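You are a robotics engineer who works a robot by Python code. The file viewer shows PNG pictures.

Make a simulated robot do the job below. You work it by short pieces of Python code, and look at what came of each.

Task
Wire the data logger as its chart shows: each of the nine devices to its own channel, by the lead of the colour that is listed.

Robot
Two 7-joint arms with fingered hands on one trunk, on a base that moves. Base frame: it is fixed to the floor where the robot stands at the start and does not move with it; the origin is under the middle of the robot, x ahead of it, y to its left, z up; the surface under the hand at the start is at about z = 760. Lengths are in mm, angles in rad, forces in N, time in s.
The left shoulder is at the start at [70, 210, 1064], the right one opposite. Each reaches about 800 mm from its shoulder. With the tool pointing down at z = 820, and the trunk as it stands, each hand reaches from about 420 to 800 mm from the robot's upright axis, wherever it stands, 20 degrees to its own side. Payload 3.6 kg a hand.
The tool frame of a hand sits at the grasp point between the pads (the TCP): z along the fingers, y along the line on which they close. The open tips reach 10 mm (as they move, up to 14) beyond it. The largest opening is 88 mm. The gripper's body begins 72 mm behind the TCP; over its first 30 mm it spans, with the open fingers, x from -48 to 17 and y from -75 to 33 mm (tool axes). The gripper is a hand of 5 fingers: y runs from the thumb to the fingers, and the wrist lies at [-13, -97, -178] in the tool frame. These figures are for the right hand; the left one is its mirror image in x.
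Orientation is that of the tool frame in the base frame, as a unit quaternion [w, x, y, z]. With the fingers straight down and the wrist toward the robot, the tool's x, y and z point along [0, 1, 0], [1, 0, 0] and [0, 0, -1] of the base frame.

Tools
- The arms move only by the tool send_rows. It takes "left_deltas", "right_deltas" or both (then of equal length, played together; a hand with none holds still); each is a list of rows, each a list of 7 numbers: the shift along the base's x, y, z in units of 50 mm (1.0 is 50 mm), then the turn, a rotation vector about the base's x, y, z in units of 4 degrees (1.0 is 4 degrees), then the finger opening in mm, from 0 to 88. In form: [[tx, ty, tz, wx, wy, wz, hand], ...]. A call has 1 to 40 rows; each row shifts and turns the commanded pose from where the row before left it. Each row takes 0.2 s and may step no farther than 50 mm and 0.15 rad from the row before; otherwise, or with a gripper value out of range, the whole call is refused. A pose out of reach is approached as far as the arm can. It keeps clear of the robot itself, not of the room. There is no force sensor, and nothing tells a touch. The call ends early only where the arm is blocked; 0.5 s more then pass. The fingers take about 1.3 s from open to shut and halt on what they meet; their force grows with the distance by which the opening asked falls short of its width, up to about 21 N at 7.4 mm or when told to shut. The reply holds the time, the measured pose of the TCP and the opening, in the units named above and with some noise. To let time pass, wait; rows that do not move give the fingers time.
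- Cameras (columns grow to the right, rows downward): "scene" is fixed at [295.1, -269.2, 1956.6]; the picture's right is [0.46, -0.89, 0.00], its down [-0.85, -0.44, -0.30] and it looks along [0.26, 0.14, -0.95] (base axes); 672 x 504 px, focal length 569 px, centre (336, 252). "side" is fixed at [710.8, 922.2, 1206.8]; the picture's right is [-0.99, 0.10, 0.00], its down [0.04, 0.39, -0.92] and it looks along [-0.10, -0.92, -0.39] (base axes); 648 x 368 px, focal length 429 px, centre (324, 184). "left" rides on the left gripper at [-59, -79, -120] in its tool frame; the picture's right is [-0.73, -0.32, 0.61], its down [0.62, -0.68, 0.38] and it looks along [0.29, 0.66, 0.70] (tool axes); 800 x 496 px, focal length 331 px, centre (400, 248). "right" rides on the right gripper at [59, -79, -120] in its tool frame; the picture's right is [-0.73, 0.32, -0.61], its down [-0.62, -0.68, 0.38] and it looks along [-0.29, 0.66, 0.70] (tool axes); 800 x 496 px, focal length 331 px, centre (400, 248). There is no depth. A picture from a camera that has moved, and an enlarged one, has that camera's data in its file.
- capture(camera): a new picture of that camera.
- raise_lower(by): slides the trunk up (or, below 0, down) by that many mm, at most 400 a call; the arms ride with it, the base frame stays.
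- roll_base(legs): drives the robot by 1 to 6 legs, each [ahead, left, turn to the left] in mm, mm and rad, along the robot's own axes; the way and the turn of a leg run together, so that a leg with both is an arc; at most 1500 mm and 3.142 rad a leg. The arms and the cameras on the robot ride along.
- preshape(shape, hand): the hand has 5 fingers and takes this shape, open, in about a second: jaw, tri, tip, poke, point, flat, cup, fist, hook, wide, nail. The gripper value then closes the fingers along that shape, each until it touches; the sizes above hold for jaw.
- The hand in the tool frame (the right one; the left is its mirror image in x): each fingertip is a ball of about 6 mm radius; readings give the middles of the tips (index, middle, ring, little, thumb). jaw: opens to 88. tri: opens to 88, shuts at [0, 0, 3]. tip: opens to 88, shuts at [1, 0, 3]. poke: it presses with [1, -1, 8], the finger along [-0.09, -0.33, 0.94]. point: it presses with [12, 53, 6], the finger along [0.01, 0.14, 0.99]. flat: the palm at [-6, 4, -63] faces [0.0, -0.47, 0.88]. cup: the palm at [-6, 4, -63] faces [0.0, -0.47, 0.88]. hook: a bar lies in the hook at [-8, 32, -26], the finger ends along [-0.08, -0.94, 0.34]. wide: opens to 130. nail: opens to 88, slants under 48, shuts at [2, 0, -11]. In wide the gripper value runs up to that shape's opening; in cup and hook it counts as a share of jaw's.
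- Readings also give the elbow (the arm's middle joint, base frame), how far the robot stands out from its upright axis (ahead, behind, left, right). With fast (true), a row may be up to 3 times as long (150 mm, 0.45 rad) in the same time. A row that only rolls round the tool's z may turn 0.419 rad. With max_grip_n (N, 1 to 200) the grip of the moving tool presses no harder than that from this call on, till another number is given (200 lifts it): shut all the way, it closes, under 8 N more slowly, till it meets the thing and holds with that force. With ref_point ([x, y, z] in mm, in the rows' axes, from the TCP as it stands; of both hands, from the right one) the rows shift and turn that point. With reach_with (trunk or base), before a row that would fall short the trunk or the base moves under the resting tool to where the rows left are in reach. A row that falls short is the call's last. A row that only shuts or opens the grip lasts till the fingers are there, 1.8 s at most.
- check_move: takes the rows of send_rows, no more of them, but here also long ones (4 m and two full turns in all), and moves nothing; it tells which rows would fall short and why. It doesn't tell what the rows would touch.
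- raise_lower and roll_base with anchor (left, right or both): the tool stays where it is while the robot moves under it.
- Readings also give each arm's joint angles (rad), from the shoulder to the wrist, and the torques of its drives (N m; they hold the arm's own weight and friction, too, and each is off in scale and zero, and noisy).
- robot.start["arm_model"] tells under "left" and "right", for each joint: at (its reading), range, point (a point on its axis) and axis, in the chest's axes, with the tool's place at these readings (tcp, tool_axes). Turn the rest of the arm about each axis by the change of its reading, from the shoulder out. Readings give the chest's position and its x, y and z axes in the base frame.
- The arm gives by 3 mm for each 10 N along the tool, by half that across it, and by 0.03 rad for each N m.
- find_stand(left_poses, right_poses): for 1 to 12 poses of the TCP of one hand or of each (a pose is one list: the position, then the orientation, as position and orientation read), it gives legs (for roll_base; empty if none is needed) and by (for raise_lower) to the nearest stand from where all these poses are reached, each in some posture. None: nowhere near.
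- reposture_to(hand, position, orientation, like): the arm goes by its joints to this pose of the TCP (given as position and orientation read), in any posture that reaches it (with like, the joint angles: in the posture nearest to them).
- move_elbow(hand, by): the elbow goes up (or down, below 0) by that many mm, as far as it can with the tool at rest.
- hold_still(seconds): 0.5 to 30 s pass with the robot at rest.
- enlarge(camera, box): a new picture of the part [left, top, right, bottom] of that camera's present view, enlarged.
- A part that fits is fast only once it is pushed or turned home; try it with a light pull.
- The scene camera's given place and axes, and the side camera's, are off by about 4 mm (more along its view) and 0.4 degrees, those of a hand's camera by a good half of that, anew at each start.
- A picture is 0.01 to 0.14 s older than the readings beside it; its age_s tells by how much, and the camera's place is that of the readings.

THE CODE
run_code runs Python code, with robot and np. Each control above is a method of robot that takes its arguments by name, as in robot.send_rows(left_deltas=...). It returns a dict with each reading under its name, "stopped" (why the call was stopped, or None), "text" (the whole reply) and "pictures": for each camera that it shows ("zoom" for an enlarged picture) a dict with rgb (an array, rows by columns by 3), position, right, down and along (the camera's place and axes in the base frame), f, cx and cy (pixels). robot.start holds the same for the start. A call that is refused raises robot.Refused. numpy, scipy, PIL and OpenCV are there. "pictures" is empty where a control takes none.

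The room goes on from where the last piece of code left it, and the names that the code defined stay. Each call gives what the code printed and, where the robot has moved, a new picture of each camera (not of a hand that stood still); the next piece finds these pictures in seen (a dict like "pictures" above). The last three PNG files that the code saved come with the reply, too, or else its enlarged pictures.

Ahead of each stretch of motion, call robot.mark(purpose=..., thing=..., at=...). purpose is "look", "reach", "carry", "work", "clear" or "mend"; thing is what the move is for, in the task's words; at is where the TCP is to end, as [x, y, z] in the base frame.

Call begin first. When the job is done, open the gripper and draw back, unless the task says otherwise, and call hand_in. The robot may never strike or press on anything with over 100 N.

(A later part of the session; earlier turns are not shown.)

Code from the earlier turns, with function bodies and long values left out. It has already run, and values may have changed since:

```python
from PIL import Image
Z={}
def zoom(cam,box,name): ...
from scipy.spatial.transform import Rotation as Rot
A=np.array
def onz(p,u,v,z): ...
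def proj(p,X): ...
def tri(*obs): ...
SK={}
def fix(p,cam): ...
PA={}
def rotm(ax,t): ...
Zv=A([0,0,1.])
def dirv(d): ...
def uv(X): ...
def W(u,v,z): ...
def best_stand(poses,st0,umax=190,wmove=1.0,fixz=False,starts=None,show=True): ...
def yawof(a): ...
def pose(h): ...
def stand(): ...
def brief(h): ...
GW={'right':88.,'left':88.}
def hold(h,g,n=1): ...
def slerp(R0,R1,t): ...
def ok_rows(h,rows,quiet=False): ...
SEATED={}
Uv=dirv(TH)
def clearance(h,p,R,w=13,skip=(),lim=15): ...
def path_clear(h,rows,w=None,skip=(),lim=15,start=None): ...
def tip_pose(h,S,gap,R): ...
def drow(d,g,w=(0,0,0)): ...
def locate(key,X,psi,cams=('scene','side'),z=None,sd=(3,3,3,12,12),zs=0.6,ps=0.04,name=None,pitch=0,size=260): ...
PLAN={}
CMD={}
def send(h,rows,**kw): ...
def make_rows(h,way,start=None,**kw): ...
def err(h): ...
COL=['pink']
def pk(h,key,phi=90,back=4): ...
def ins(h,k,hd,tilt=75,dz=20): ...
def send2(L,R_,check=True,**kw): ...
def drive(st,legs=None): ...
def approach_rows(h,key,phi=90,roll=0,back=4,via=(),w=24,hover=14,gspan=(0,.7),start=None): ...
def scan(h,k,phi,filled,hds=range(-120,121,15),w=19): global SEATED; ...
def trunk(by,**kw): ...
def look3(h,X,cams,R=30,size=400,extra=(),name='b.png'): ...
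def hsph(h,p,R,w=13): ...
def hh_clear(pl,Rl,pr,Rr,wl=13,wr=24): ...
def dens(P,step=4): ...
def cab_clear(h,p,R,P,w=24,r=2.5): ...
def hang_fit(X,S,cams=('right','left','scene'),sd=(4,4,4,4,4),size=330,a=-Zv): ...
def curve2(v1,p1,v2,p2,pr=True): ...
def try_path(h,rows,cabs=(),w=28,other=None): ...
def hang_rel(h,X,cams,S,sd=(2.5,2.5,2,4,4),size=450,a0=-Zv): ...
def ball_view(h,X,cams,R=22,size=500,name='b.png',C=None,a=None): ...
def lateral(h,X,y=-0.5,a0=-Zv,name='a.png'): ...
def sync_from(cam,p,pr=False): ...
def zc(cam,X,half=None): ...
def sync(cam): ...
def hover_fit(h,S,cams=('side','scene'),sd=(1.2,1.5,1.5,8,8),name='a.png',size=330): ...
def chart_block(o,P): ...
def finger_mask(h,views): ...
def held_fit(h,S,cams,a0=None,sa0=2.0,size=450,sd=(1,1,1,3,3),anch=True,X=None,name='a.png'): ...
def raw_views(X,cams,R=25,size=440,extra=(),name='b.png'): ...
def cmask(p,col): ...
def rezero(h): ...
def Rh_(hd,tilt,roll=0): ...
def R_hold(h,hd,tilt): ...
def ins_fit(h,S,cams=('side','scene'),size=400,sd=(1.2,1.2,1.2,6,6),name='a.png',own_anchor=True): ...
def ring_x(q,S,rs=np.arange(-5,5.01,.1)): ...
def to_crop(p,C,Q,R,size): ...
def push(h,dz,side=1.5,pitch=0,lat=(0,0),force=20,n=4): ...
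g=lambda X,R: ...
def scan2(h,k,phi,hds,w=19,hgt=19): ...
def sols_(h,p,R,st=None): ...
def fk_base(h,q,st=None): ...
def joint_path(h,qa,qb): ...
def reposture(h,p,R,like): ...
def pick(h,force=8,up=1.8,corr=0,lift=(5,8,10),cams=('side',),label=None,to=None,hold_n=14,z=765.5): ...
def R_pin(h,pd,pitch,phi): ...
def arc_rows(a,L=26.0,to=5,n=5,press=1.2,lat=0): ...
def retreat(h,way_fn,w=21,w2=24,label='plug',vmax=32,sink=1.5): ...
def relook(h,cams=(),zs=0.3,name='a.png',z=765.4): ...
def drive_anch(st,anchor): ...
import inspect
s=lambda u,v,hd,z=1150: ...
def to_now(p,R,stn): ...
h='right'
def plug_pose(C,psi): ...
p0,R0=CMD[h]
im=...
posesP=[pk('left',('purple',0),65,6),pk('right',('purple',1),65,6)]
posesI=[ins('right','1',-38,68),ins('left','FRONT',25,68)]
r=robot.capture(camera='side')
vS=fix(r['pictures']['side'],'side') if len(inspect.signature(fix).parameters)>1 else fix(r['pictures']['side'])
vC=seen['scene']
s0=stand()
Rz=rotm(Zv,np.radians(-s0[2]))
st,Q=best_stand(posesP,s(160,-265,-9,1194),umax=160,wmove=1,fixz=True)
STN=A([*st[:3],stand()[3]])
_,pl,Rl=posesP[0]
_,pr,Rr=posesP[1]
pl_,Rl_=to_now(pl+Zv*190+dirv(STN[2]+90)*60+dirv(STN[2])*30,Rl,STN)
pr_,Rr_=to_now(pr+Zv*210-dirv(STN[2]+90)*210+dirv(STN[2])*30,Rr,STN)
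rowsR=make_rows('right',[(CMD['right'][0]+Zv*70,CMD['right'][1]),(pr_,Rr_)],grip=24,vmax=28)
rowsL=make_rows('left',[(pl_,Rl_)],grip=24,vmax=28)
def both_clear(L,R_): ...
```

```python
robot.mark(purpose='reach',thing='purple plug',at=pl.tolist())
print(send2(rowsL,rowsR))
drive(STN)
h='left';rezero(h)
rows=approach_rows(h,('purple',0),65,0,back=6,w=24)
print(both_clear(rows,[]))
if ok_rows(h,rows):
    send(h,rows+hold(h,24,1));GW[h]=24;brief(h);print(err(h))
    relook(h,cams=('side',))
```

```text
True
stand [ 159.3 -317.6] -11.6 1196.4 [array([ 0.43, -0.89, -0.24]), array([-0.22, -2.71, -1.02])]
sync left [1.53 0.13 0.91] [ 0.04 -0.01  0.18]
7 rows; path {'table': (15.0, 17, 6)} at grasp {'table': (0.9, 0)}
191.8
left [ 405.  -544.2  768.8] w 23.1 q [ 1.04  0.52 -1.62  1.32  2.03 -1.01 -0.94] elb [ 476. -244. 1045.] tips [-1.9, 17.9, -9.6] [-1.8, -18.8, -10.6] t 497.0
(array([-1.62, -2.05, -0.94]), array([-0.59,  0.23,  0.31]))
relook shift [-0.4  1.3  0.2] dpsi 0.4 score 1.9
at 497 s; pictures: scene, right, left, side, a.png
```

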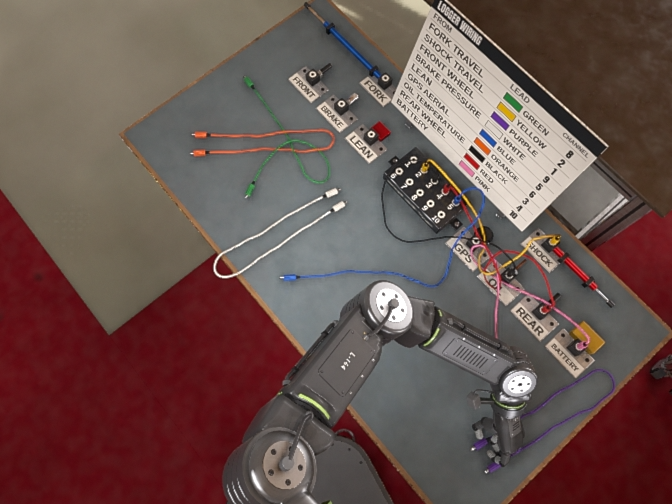

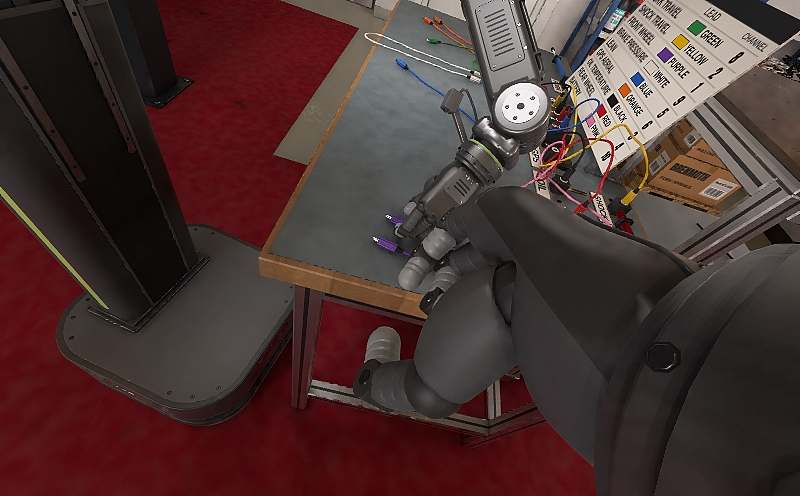

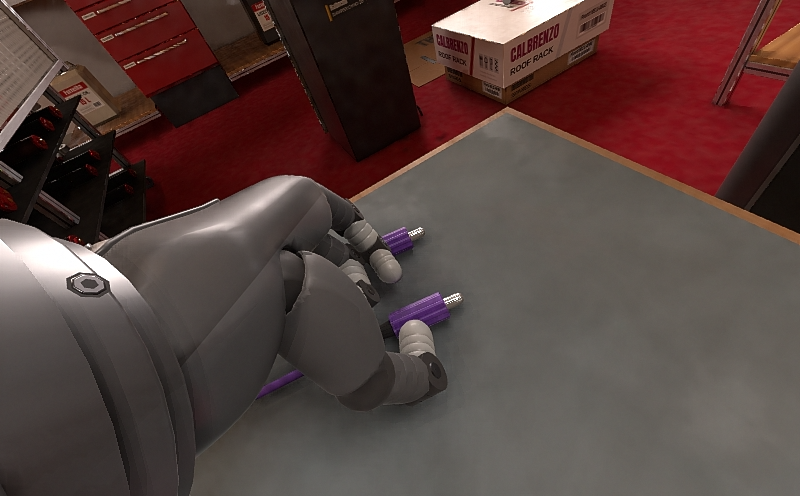

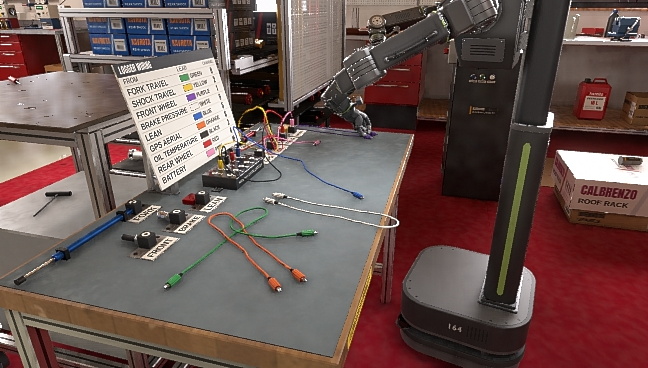

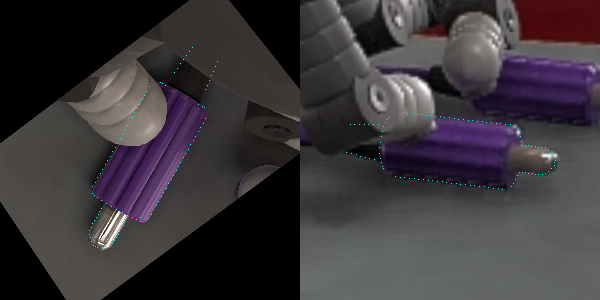

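```python
pick(h,label='purple plug to FRONT',to='FRONT')
```

```text
sync left [0. 0. 0.] [-0.  0. -0.]
closed err [-0.4  -1.33  1.21] z [768.4 769.2] dF [0.8 0.4 0.5]
left [ 406.4 -542.1  757.5] w 7.8 q [ 1.01  0.5  -1.61  1.28  2.03 -1.02 -0.98] elb [ 472. -252. 1040.] tips [-2.7, 8.3, -10.7] [-2.0, -12.3, -12.2] t 499.9
c [-6.19 -1.54 -5.93] phi 65.9 ay -2.8 along 5.76 out 3.02 score 1.48
at 501 s; pictures: scene, left, side, a.png
```

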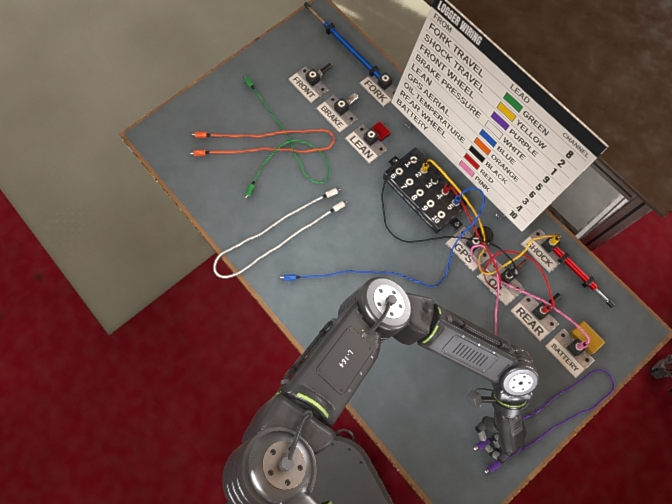

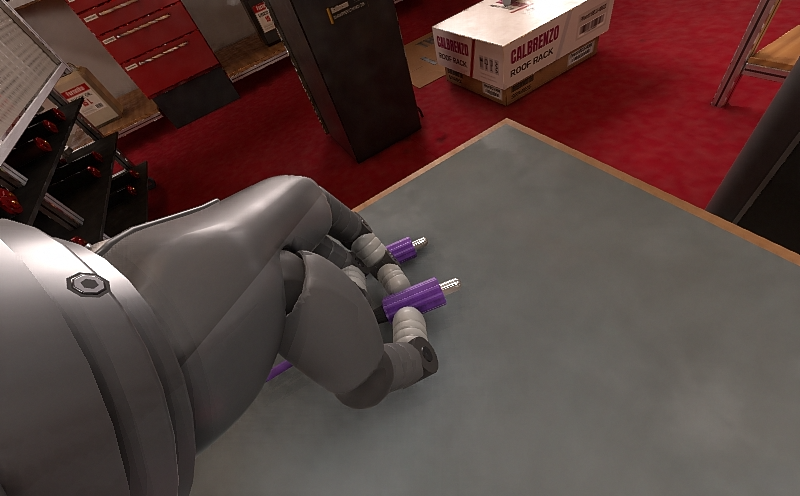

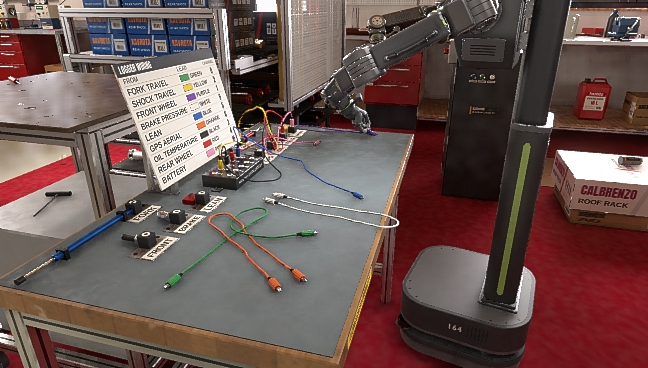

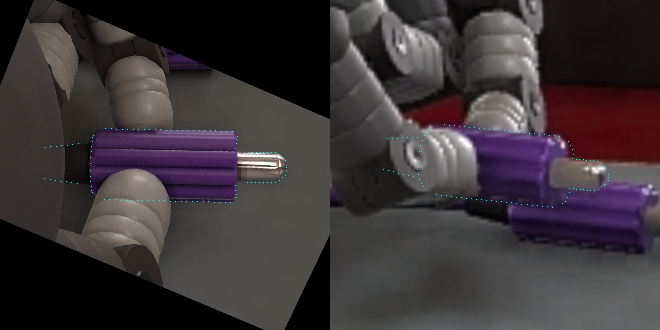

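```python
pL,RL=CMD['left'];RL2=rotm(Zv,np.radians(8))@RL
rowsL=make_rows('left',[(W(600,-320,830),RL),(W(645,-245,872),RL2)],vmax=20)
h='right';rezero(h)
rowsR=hold(h,24,3)+approach_rows(h,('purple',1),65,0,back=6,w=24)+hold(h,24,1)
print(len(rowsL),len(rowsR),both_clear(rowsL,rowsR))
robot.mark(purpose='reach',thing='second purple plug',at=PLAN[h]['G'].tolist())
if both_clear(rowsL,rowsR)>40 and send2(rowsL,rowsR):
    GW[h]=24;brief(h);brief('left');print(err(h))
    relook(h,cams=('scene',))
```

```text
sync right [-1.57 -1.6   1.83] [-0.05  0.06  0.22]
10 rows; path {'table': (14.7, 0, 9)} at grasp {'table': (0.8, 0)}
11 14 79.7
right [ 380.9 -583.8  768.1] w 22.7 q [ 1.17  0.36 -1.83  1.26  2.18 -0.88 -0.94] elb [ 153. -788. 1065.] tips [2.8, 18.7, -10.1] [1.4, -18.0, -10.8] t 505.1
left [ 508.5 -468.4  871.2] w 5.6 q [ 1.19  0.83 -1.52  1.43  2.14 -1.2  -0.92] elb [ 497. -167. 1105.] tips [-5.2, 7.1, -9.7] [-2.2, -12.2, -11.0] t 505.1
(array([-0.01, -1.94, -1.52]), array([-0.56,  0.01,  0.34]))
relook shift [-0.5 -0.3 -1. ] dpsi 0.0 score 1.66
at 505 s; pictures: scene, right, left, side, a.png
```

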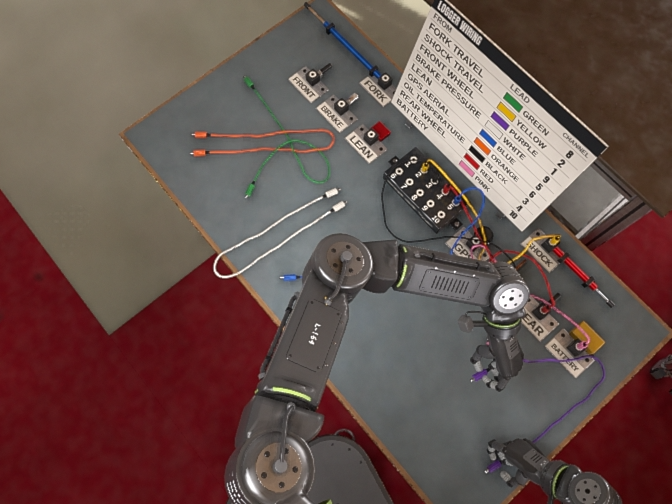

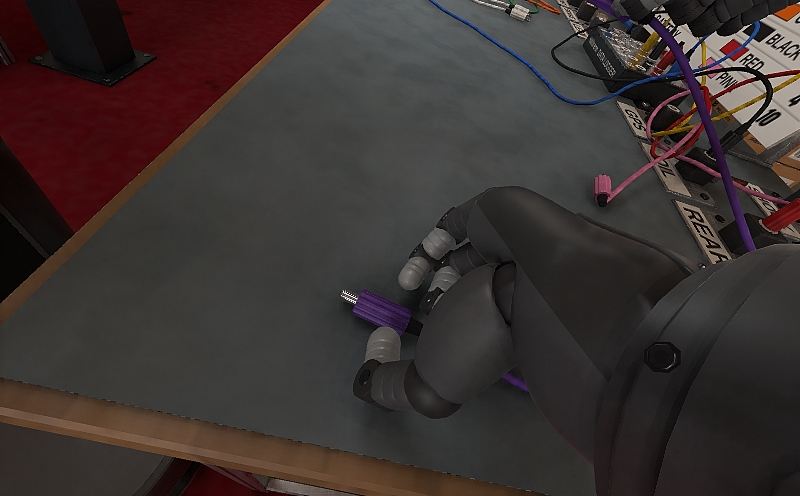

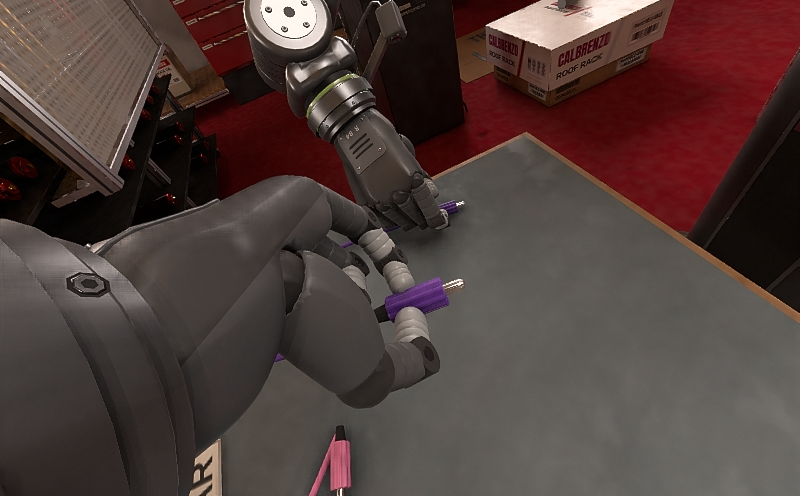

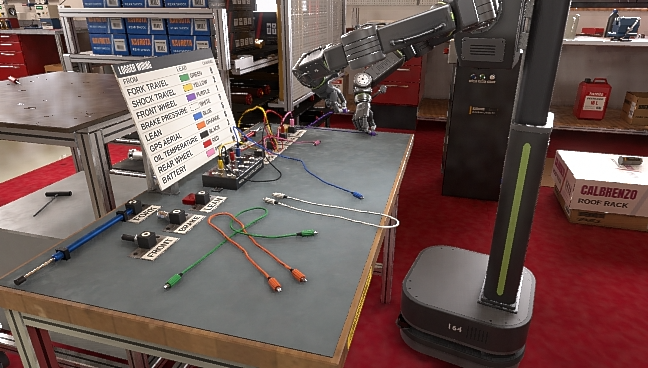

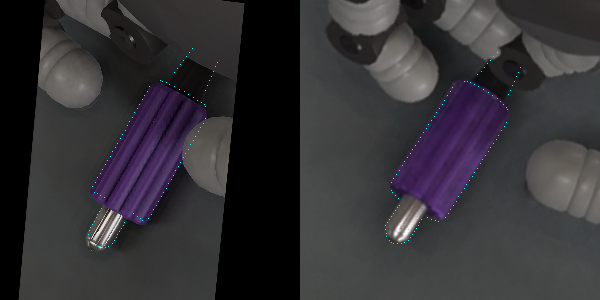

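```python
pick(h,label='purple plug to channel 1',to='1',cams=('scene',),up=1.4)
```

```text
sync right [0. 0. 0.] [0. 0. 0.]
closed err [ 0.98 -0.3   1.21] z [766.8 767.5] dF [-0.  -0.5  2.1]
right [ 381.3 -582.2  757.1] w 8.9 q [ 1.13  0.34 -1.82  1.2   2.19 -0.9  -0.97] elb [ 154. -776. 1059.] tips [3.0, 9.3, -9.3] [2.2, -13.8, -10.4] t 507.2
c [ 5.77 -1.91 -6.35] phi 65.3 ay -2.0 along 4.87 out 3.04 score 1.48
at 509 s; pictures: scene, right, side, a.png
```

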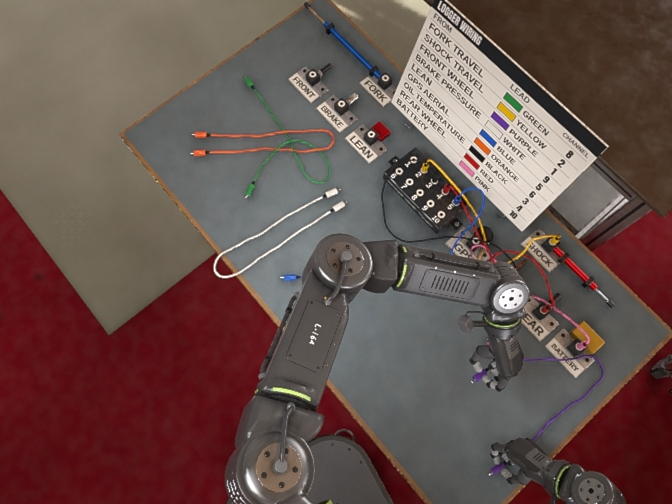

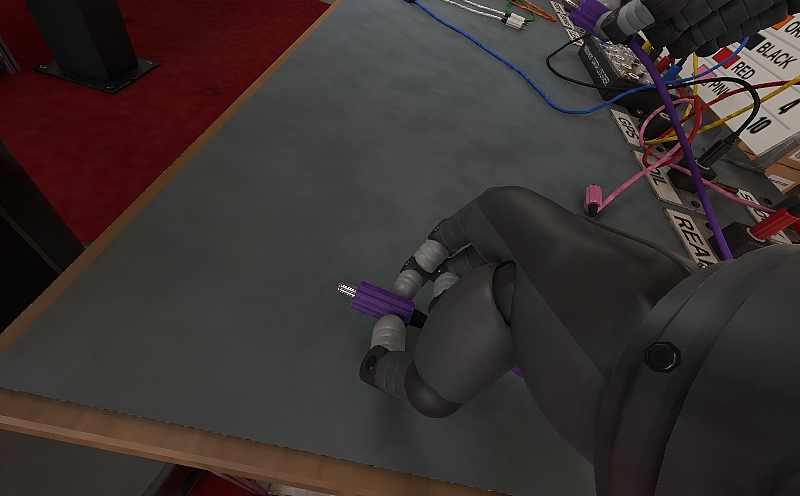

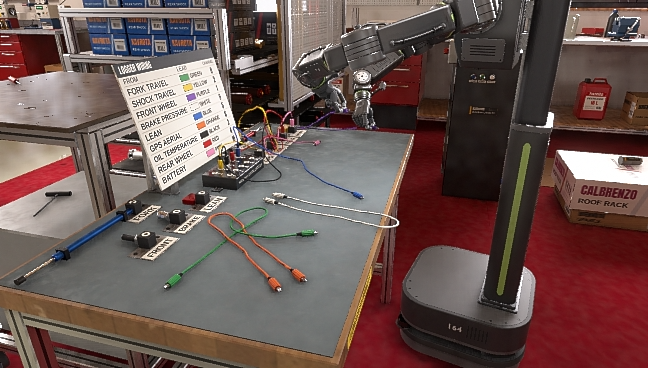

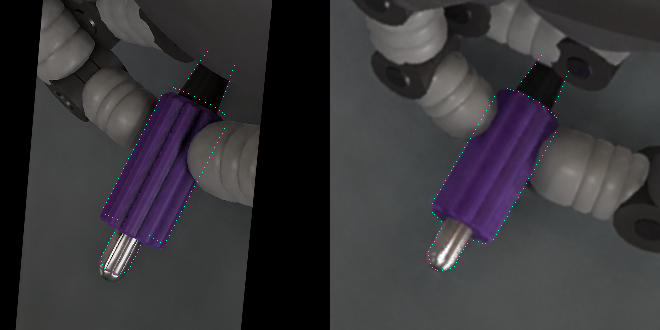

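```python
STN=s(190,333,4,stand()[3])
RiL=R_hold('left',25,62);RiR=R_hold('right',-38,62)
pl_,Rl_=to_now(W(770,500,1075),RiL,STN);pr_,Rr_=to_now(W(770,190,1075),RiR,STN)
rezero('left');rezero('right');pL,RL=CMD['left'];pR,RR=CMD['right']
print(uv(pl_),uv(pr_))
RLy=rotm(Zv,np.radians(10))@RL;RRy=rotm(Zv,np.radians(-35))@RR
wayL=[(W(660,-235,930),RLy),(W(720,-260,1020),slerp(RLy,Rl_,.5)),(pl_,Rl_)]
wayR=[(W(590,-440,850),slerp(RR,RRy,.5)),(W(630,-510,980),slerp(RRy,Rr_,.35)),(pr_,Rr_)]
rowsL=make_rows('left',wayL,vmax=22,nmin=20)+hold('left',0,1);rowsR=make_rows('right',wayR,vmax=22,nmin=20)+hold('right',0,1)
print(len(rowsL),len(rowsR),both_clear(rowsL,rowsR),ok_rows('left',rowsL),ok_rows('right',rowsR),path_clear('left',rowsL),path_clear('right',rowsR))
```

```text
sync left [-0.03  1.25  1.  ] [-0.06  0.05  0.1 ]
sync right [0. 0. 0.] [-0.  0. -0.]
[ 762.9 -312.3 1075. ] [ 679.8 -610.9 1075. ]
21 22 110.3 True True {} {}
at 509 s; pictures: scene, side
```

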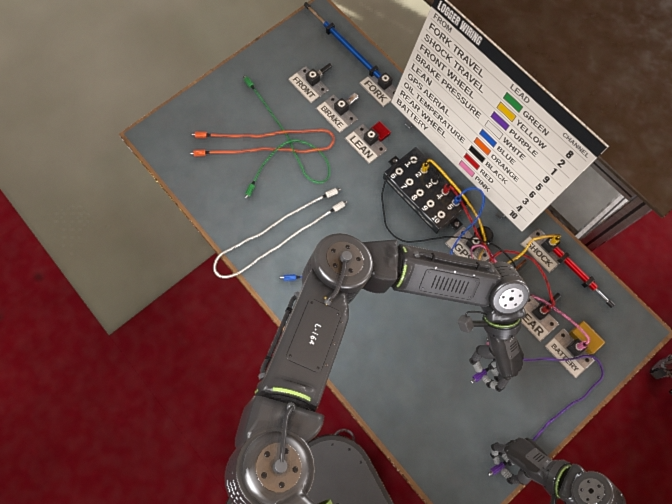

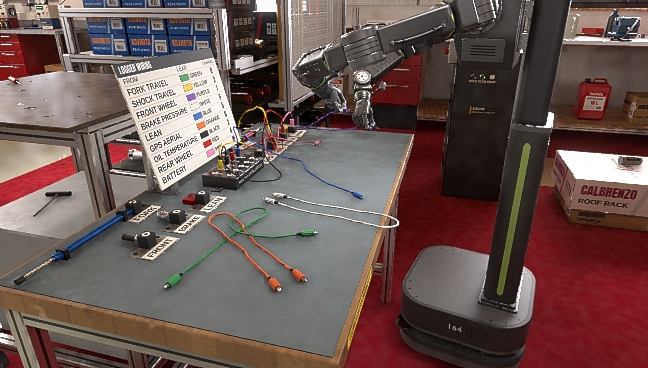

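```python
rl=robot.capture(camera='left')['pictures']['left'];rs=robot.capture(camera='side')['pictures']['side']
Image.fromarray(rl['rgb']).save('a.png')
zoom('side',[260,0,380,130],'z1');Image.fromarray(Z['z1']['rgb']).save('b.png')
for z in (700,800,900,1000):
    X=onz(rl,118,190,z);print(z,uv(X),np.round(proj(rs,X[None])[0]))
```

```text
700 [1083.6 -949.2  700. ] [291. 108.]
800 [ 940.4 -691.6  800. ] [301. 100.]
900 [ 797.2 -434.1  900. ] [314.  90.]
1000 [ 653.9 -176.5 1000. ] [334.  75.]
at 509 s; pictures: a.png, z1.png, b.png
```

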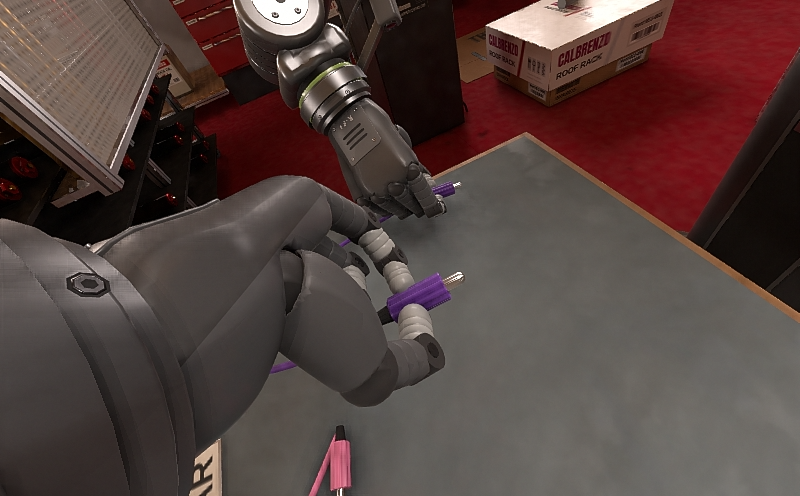

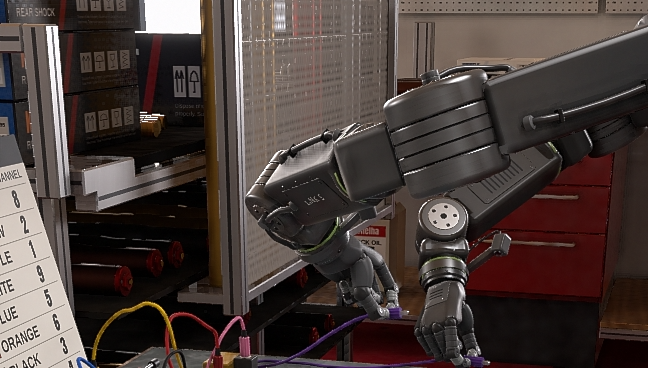

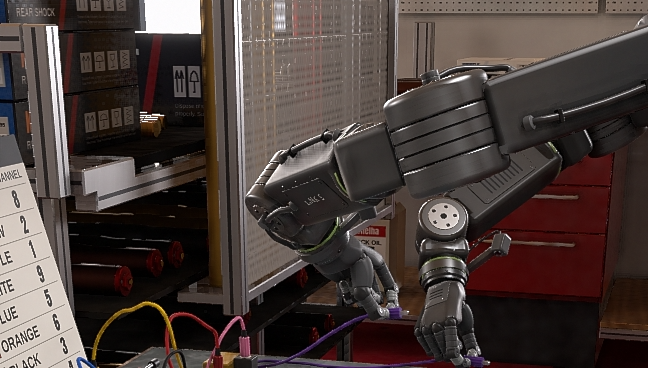

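```python
robot.mark(purpose='carry',thing='purple lead to channel 1 and FRONT',at=(SK['1']+Zv*20).tolist())
print(send2(rowsL,rowsR,max_grip_n=15));brief('left');brief('right')
COL[0]='purple'
held_fit('left',None,('side',),sd=(1.5,1.5,1.5,10,10),size=330,name='a.png')
held_fit('right',None,('side',),sd=(1.5,1.5,1.5,10,10),size=330,name='b.png')
```

```text
True
left [ 590.7 -575.4 1074.7] w 5.4 q [ 1.42  0.9  -1.49  2.13  0.37 -0.93  0.03] elb [ 505. -152. 1161.] tips [-2.7, 7.1, -10.1] [-2.9, -12.0, -12.4] t 513.8
right [ 408.3 -820.4 1074.1] w 7.7 q [ 2.06  0.74 -2.23  2.21  0.36 -1.22  0.7 ] elb [  56. -850. 1287.] tips [2.5, 7.8, -11.2] [3.0, -13.1, -11.9] t 513.8
c [-7.33 -2.93 -6.83] phi 69.8 ay -0.5 along 5.78 out 2.59 score 1.72
c [ 7.92 -1.66 -5.81] phi 70.8 ay 0.3 along 6.77 out 3.72 score 1.07
at 514 s; pictures: scene, right, left, side, a.png, b.png
```

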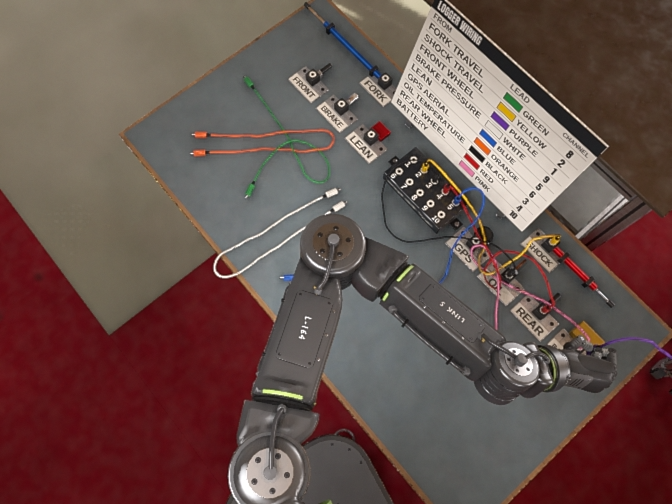

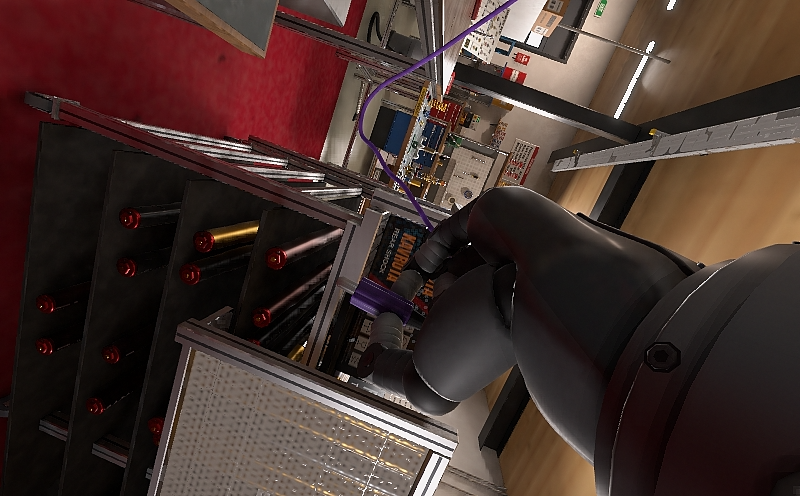

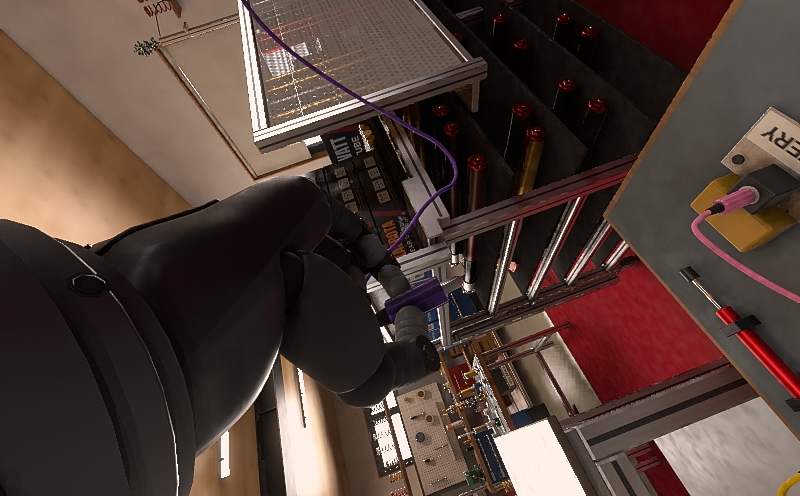

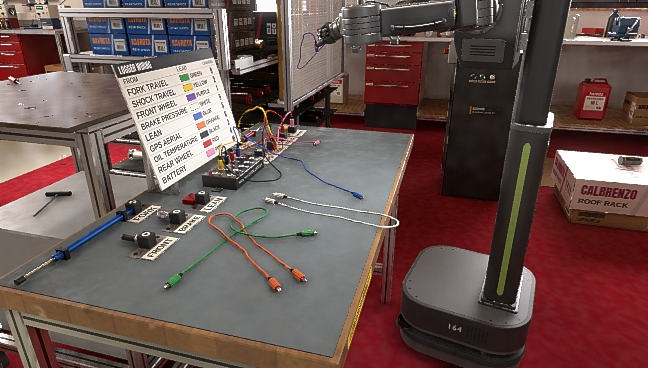

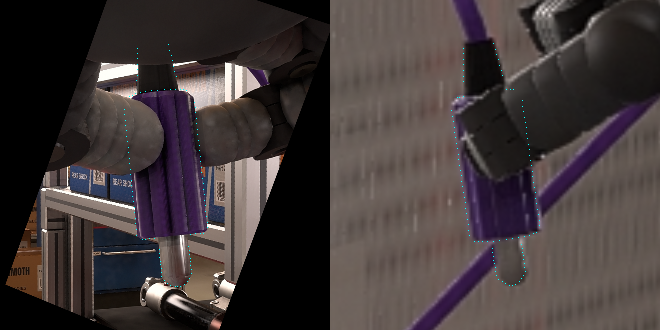

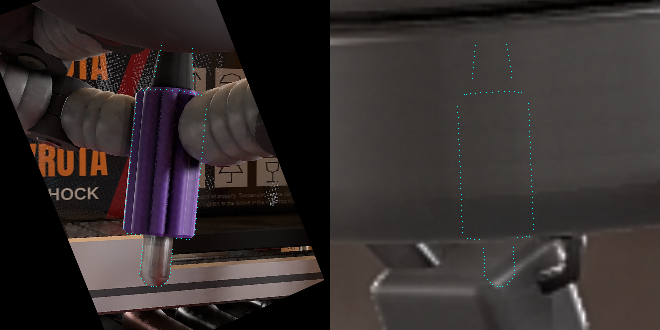

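```python
vr,vl,vs_=seen['right'],seen['left'],seen['side']
pr_px=[(430,228),(400,185),(375,150),(360,125),(368,98),(400,75),(440,50),(480,22),(512,2)]
pl_px=[(243,2),(270,35),(310,68),(360,98),(410,127),(445,152),(456,175),(440,195),(415,220),(390,248)]
PUR=curve2(vr,pr_px,vl,pl_px)
print(uv(pose('left')[0]),uv(pose('right')[0]))
X=tri((vl,456,175),(vs_,298,68));print(X)
```

```text
[[786, -582, 1079], [818, -561, 1043], [849, -541, 1007], [879, -522, 978], [876, -496, 978], [878, -467, 1000], [863, -440, 1031], [849, -415, 1056], [839, -399, 1075]] res [0.3 0.5 0.2 0.3 1.7 0.5 0.7 0.5 3.1]
[ 762.7 -312.8 1074.9] [ 682.4 -609.7 1073.6]
(array([ 636.27500731, -775.10855533,  975.40419335]), [4.55, 4.55])
at 514 s; pictures: none, as the robot has not moved
```

```python
drive(STN);brief('left');brief('right');print(uv(pose('left')[0]),uv(pose('right')[0]))
hds=list(range(-75,46,15))
print('hd      ',' '.join('%3d'%x for x in hds))
for k,fill in [('FORK',list(SEATED)+['FRONT','1','6'])]:
    for hh in('right','left'):
        print('%-5s%s '%(k,hh[0]),scan(hh,k,68,fill,hds))
```

```text
stand [191.9 326.5] 4.1 1194.0 [array([ 0.08,  0.09, -0.8 ]), array([0.82, 1.07, 0.1 ])]
left [ 900.3  173.5 1074.2] w 5.4 q [ 1.42  0.9  -1.49  2.12  0.37 -0.92  0.03] elb [ 700.  560. 1162.] tips [-2.7, 7.1, -10.1] [-2.9, -12.0, -12.4] t 518.1
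right [ 787.8 -112.2 1075.1] w 7.1 q [ 2.06  0.73 -2.23  2.2   0.36 -1.22  0.7 ] elb [ 458. -236. 1289.] tips [2.5, 7.8, -11.2] [2.3, -13.1, -10.9] t 518.1
[ 771.6  495.2 1074.2] [ 773.2  188.1 1075.1]
hd       -75 -60 -45 -30 -15   0  15  30  45
FORK r  -11  10   2   7  10 -11   0 -10 -35
FORK l   10  10  10  10  -5   4   9   1  -6
at 518 s; pictures: scene, right, left, side
```

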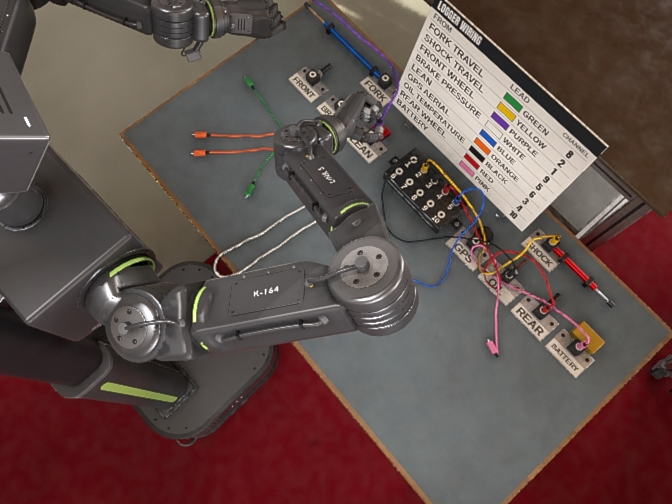

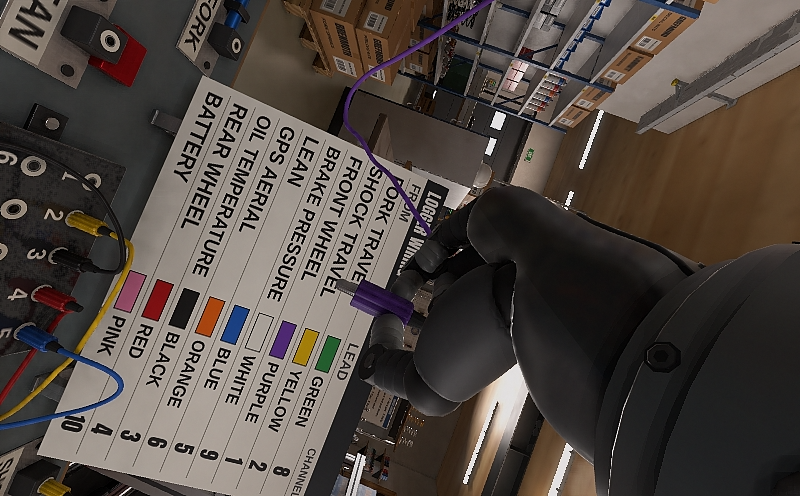

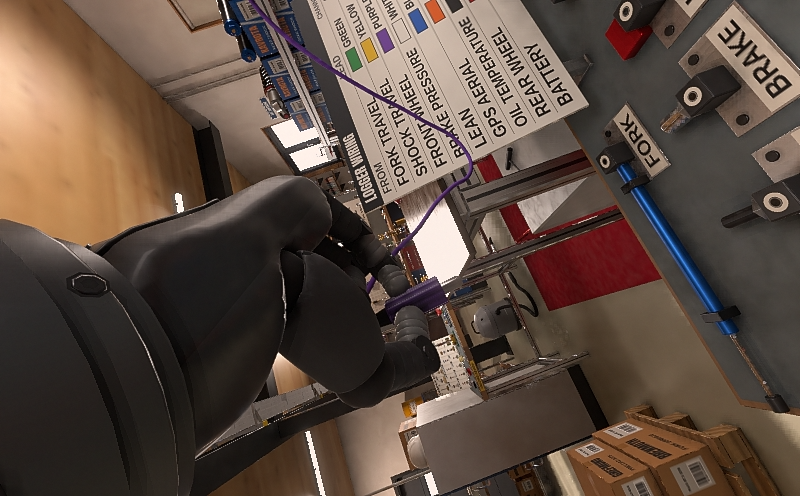

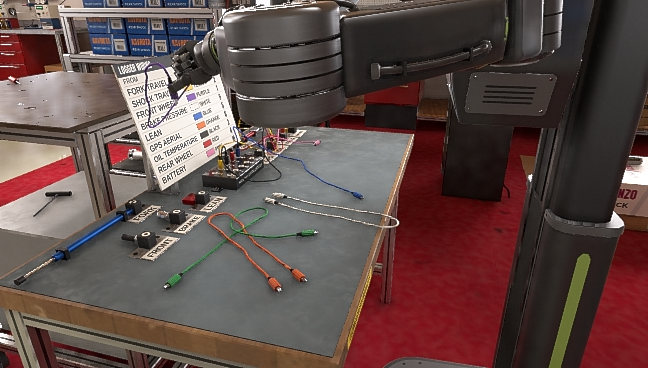

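```python
vr,vl=seen['right'],seen['left']
pr_px=[(430,232),(400,188),(370,152),(345,118),(352,88),(390,62),(430,38),(470,13)]
pl_px=[(255,5),(290,42),(340,75),(400,106),(445,128),(468,152),(470,175),(445,195),(420,225),(398,250)]
PUR=curve2(vr,pr_px,vl,pl_px)
rezero('left');rezero('right')
RiL=R_hold('left',25,65);RiR=R_hold('right',-38,66)
pl_=W(765,515,868);pr_=W(772,215,868)
rowsL=make_rows('left',[(pl_,RiL)],vmax=22,nmin=11)+hold('left',0,1);rowsR=make_rows('right',[(pr_,RiR)],vmax=22,nmin=11)+hold('right',0,1)
print(len(rowsL),len(rowsR),both_clear(rowsL,rowsR),path_clear('left',rowsL),path_clear('right',rowsR))
print(send2(rowsL,rowsR));brief('left');brief('right')
zoom('scene',[280,40,440,200],'z1');zoom('side',[110,130,270,250],'z2')
for n_,z_ in zip('ab',('z1','z2')): Image.fromarray(Z[z_]['rgb']).save(n_+'.png')
```

```text
[[850, 237, 1080], [872, 264, 1046], [895, 289, 1008], [919, 318, 969], [909, 343, 968], [914, 381, 990], [894, 402, 1020], [878, 422, 1047]] res [0.3 0.2 0.5 0.6 0.5 0.  0.7 0.7]
sync left [-0.97  0.62  0.53] [-0.11 -0.06 -0.25]
sync right [-0.72 -0.92 -1.42] [0.06 0.27 0.  ]
13 13 168.3 {} {}
True
left [901.7 193.5 867.1] w 5.4 q [ 0.92  0.83 -1.53  1.84 -0.39 -0.7   0.35] elb [ 665.  553. 1048.] tips [-2.7, 7.1, -10.1] [-1.8, -11.9, -11.6] t 521.2
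right [796.7 -84.2 868.4] w 6.6 q [ 1.31  0.58 -2.07  1.85 -0.18 -1.35  0.74] elb [ 506. -208. 1108.] tips [2.6, 7.9, -10.0] [1.5, -12.7, -10.0] t 521.2
at 521 s; pictures: scene, right, left, side, z2.png, a.png, b.png
```

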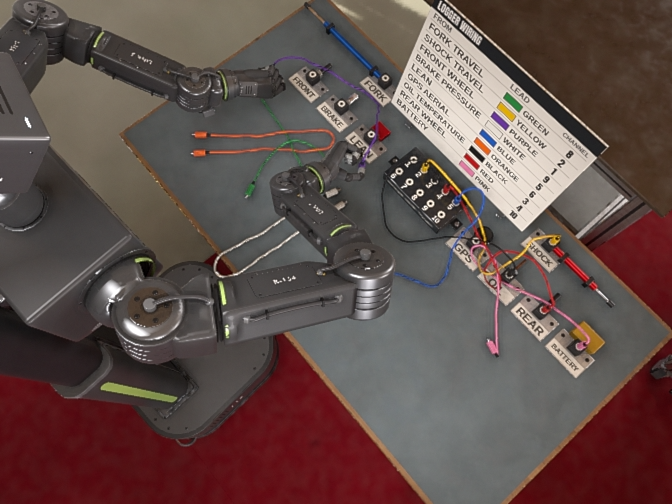

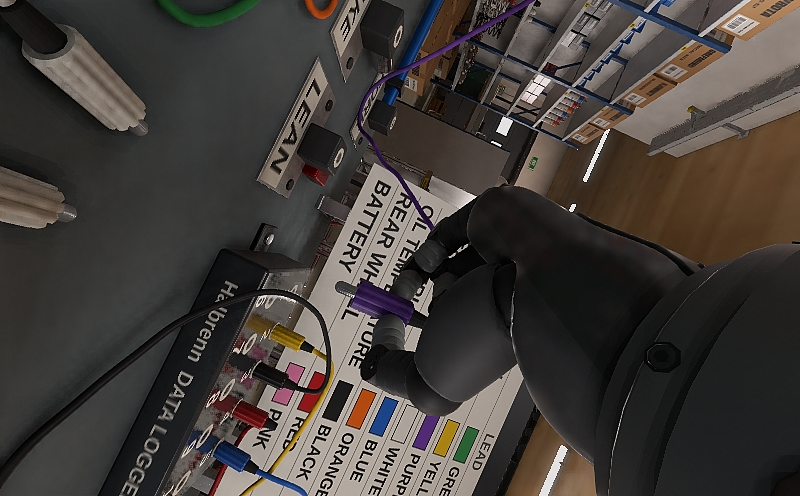

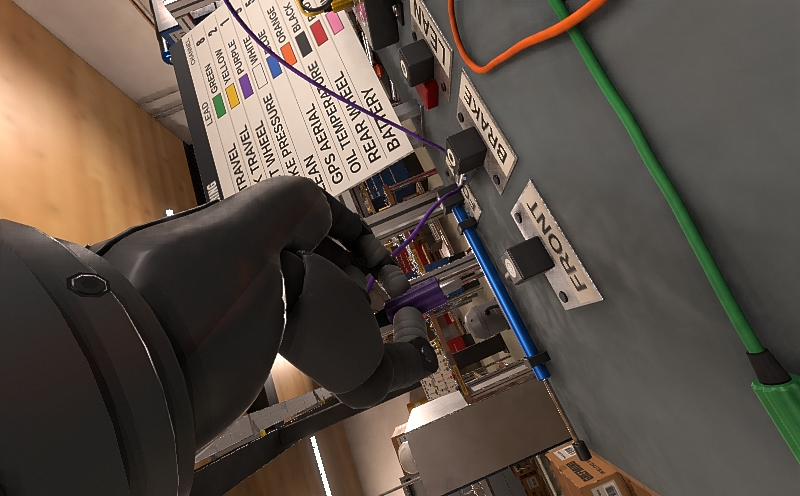

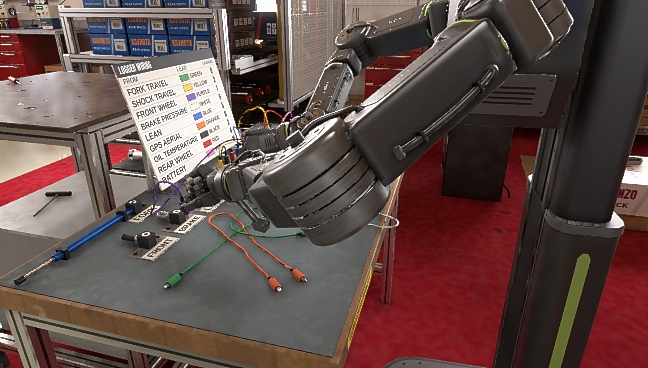

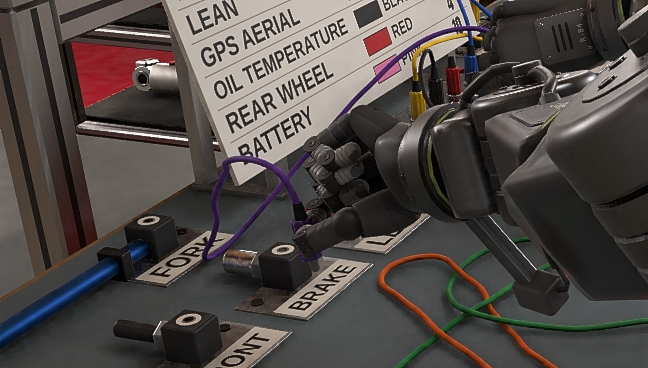

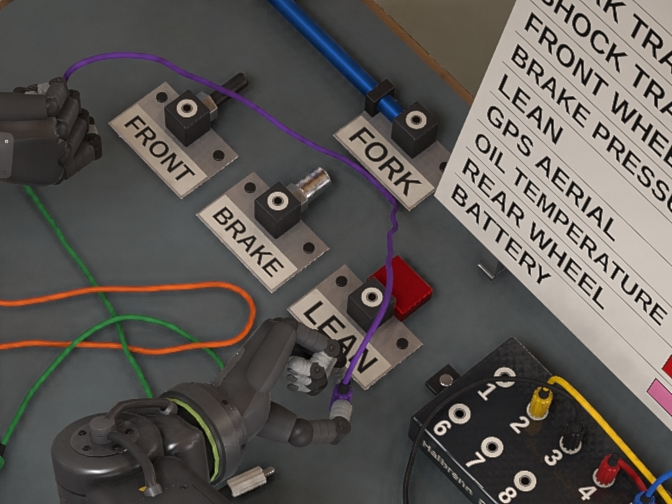

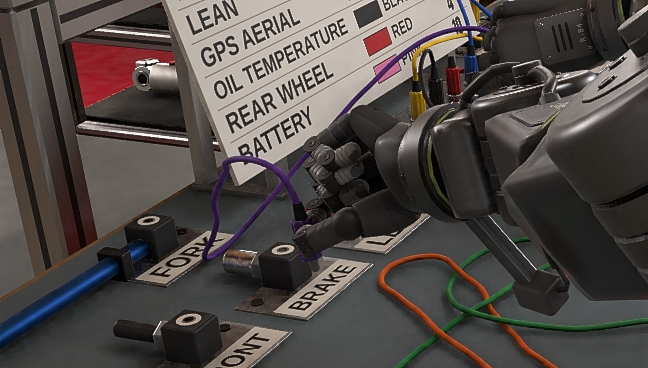

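```python
h='left';S=SK['FRONT'];COL[0]='purple'
held_fit(h,None,('side',),sd=(1.2,1.2,1.2,6,6),size=330,name='c.png')
Ri=R_hold(h,25,69);rezero(h)
pe=tip_pose(h,S,6,Ri)
robot.mark(purpose='carry',thing='purple plug to FRONT',at=tip_pose(h,S,-9,Ri).tolist())
rows=make_rows(h,[(pe-Uv*30+Zv*20,Ri),(pe,Ri)],vmax=16)+hold(h,0,1)
print(len(rows),path_clear(h,rows),clearance(h,tip_pose(h,S,-11,Ri),Ri,lim=30))
if ok_rows(h,rows):
    send(h,rows);brief(h);print(err(h))
    d,a=ins_fit(h,S,cams=('side',))
    raw_views(S+Zv*16,['left','side','right'],R=30,size=560,extra=[S])
```

```text
c [-5.92 -1.72 -4.84] phi 71.6 ay -1.9 along 5.35 out 4.54 score 1.38
sync left [0. 0. 0.] [ 0. -0. -0.]
11 {} {'table': (13.1, 27), 'FRONT': (10.6, 17)}
left [993.5 146.4 820.9] w 5.4 q [ 0.86  0.5  -1.39  1.21 -0.7  -0.41  0.55] elb [ 678.  460. 1011.] tips [-2.7, 7.1, -10.1] [-1.8, -11.9, -11.6] t 524.1
(array([-0.72, -0.76,  2.  ]), array([-0.31,  0.21, -1.02]))
own ring [-0.   0.4 -0.6] 0.59;  ring side [-0.1 -0.  -0.1] 1.14;
c [-5.84 -1.73 -4.7 ] phi 71.3 ay -1.7 along 5.35 out 4.67 score 1.4
tip-socket [ 0.14 -0.87  6.76] tilt [-2.4 -1. ]
at 524 s; pictures: scene, left, side, c.png, a.png, b.png
```

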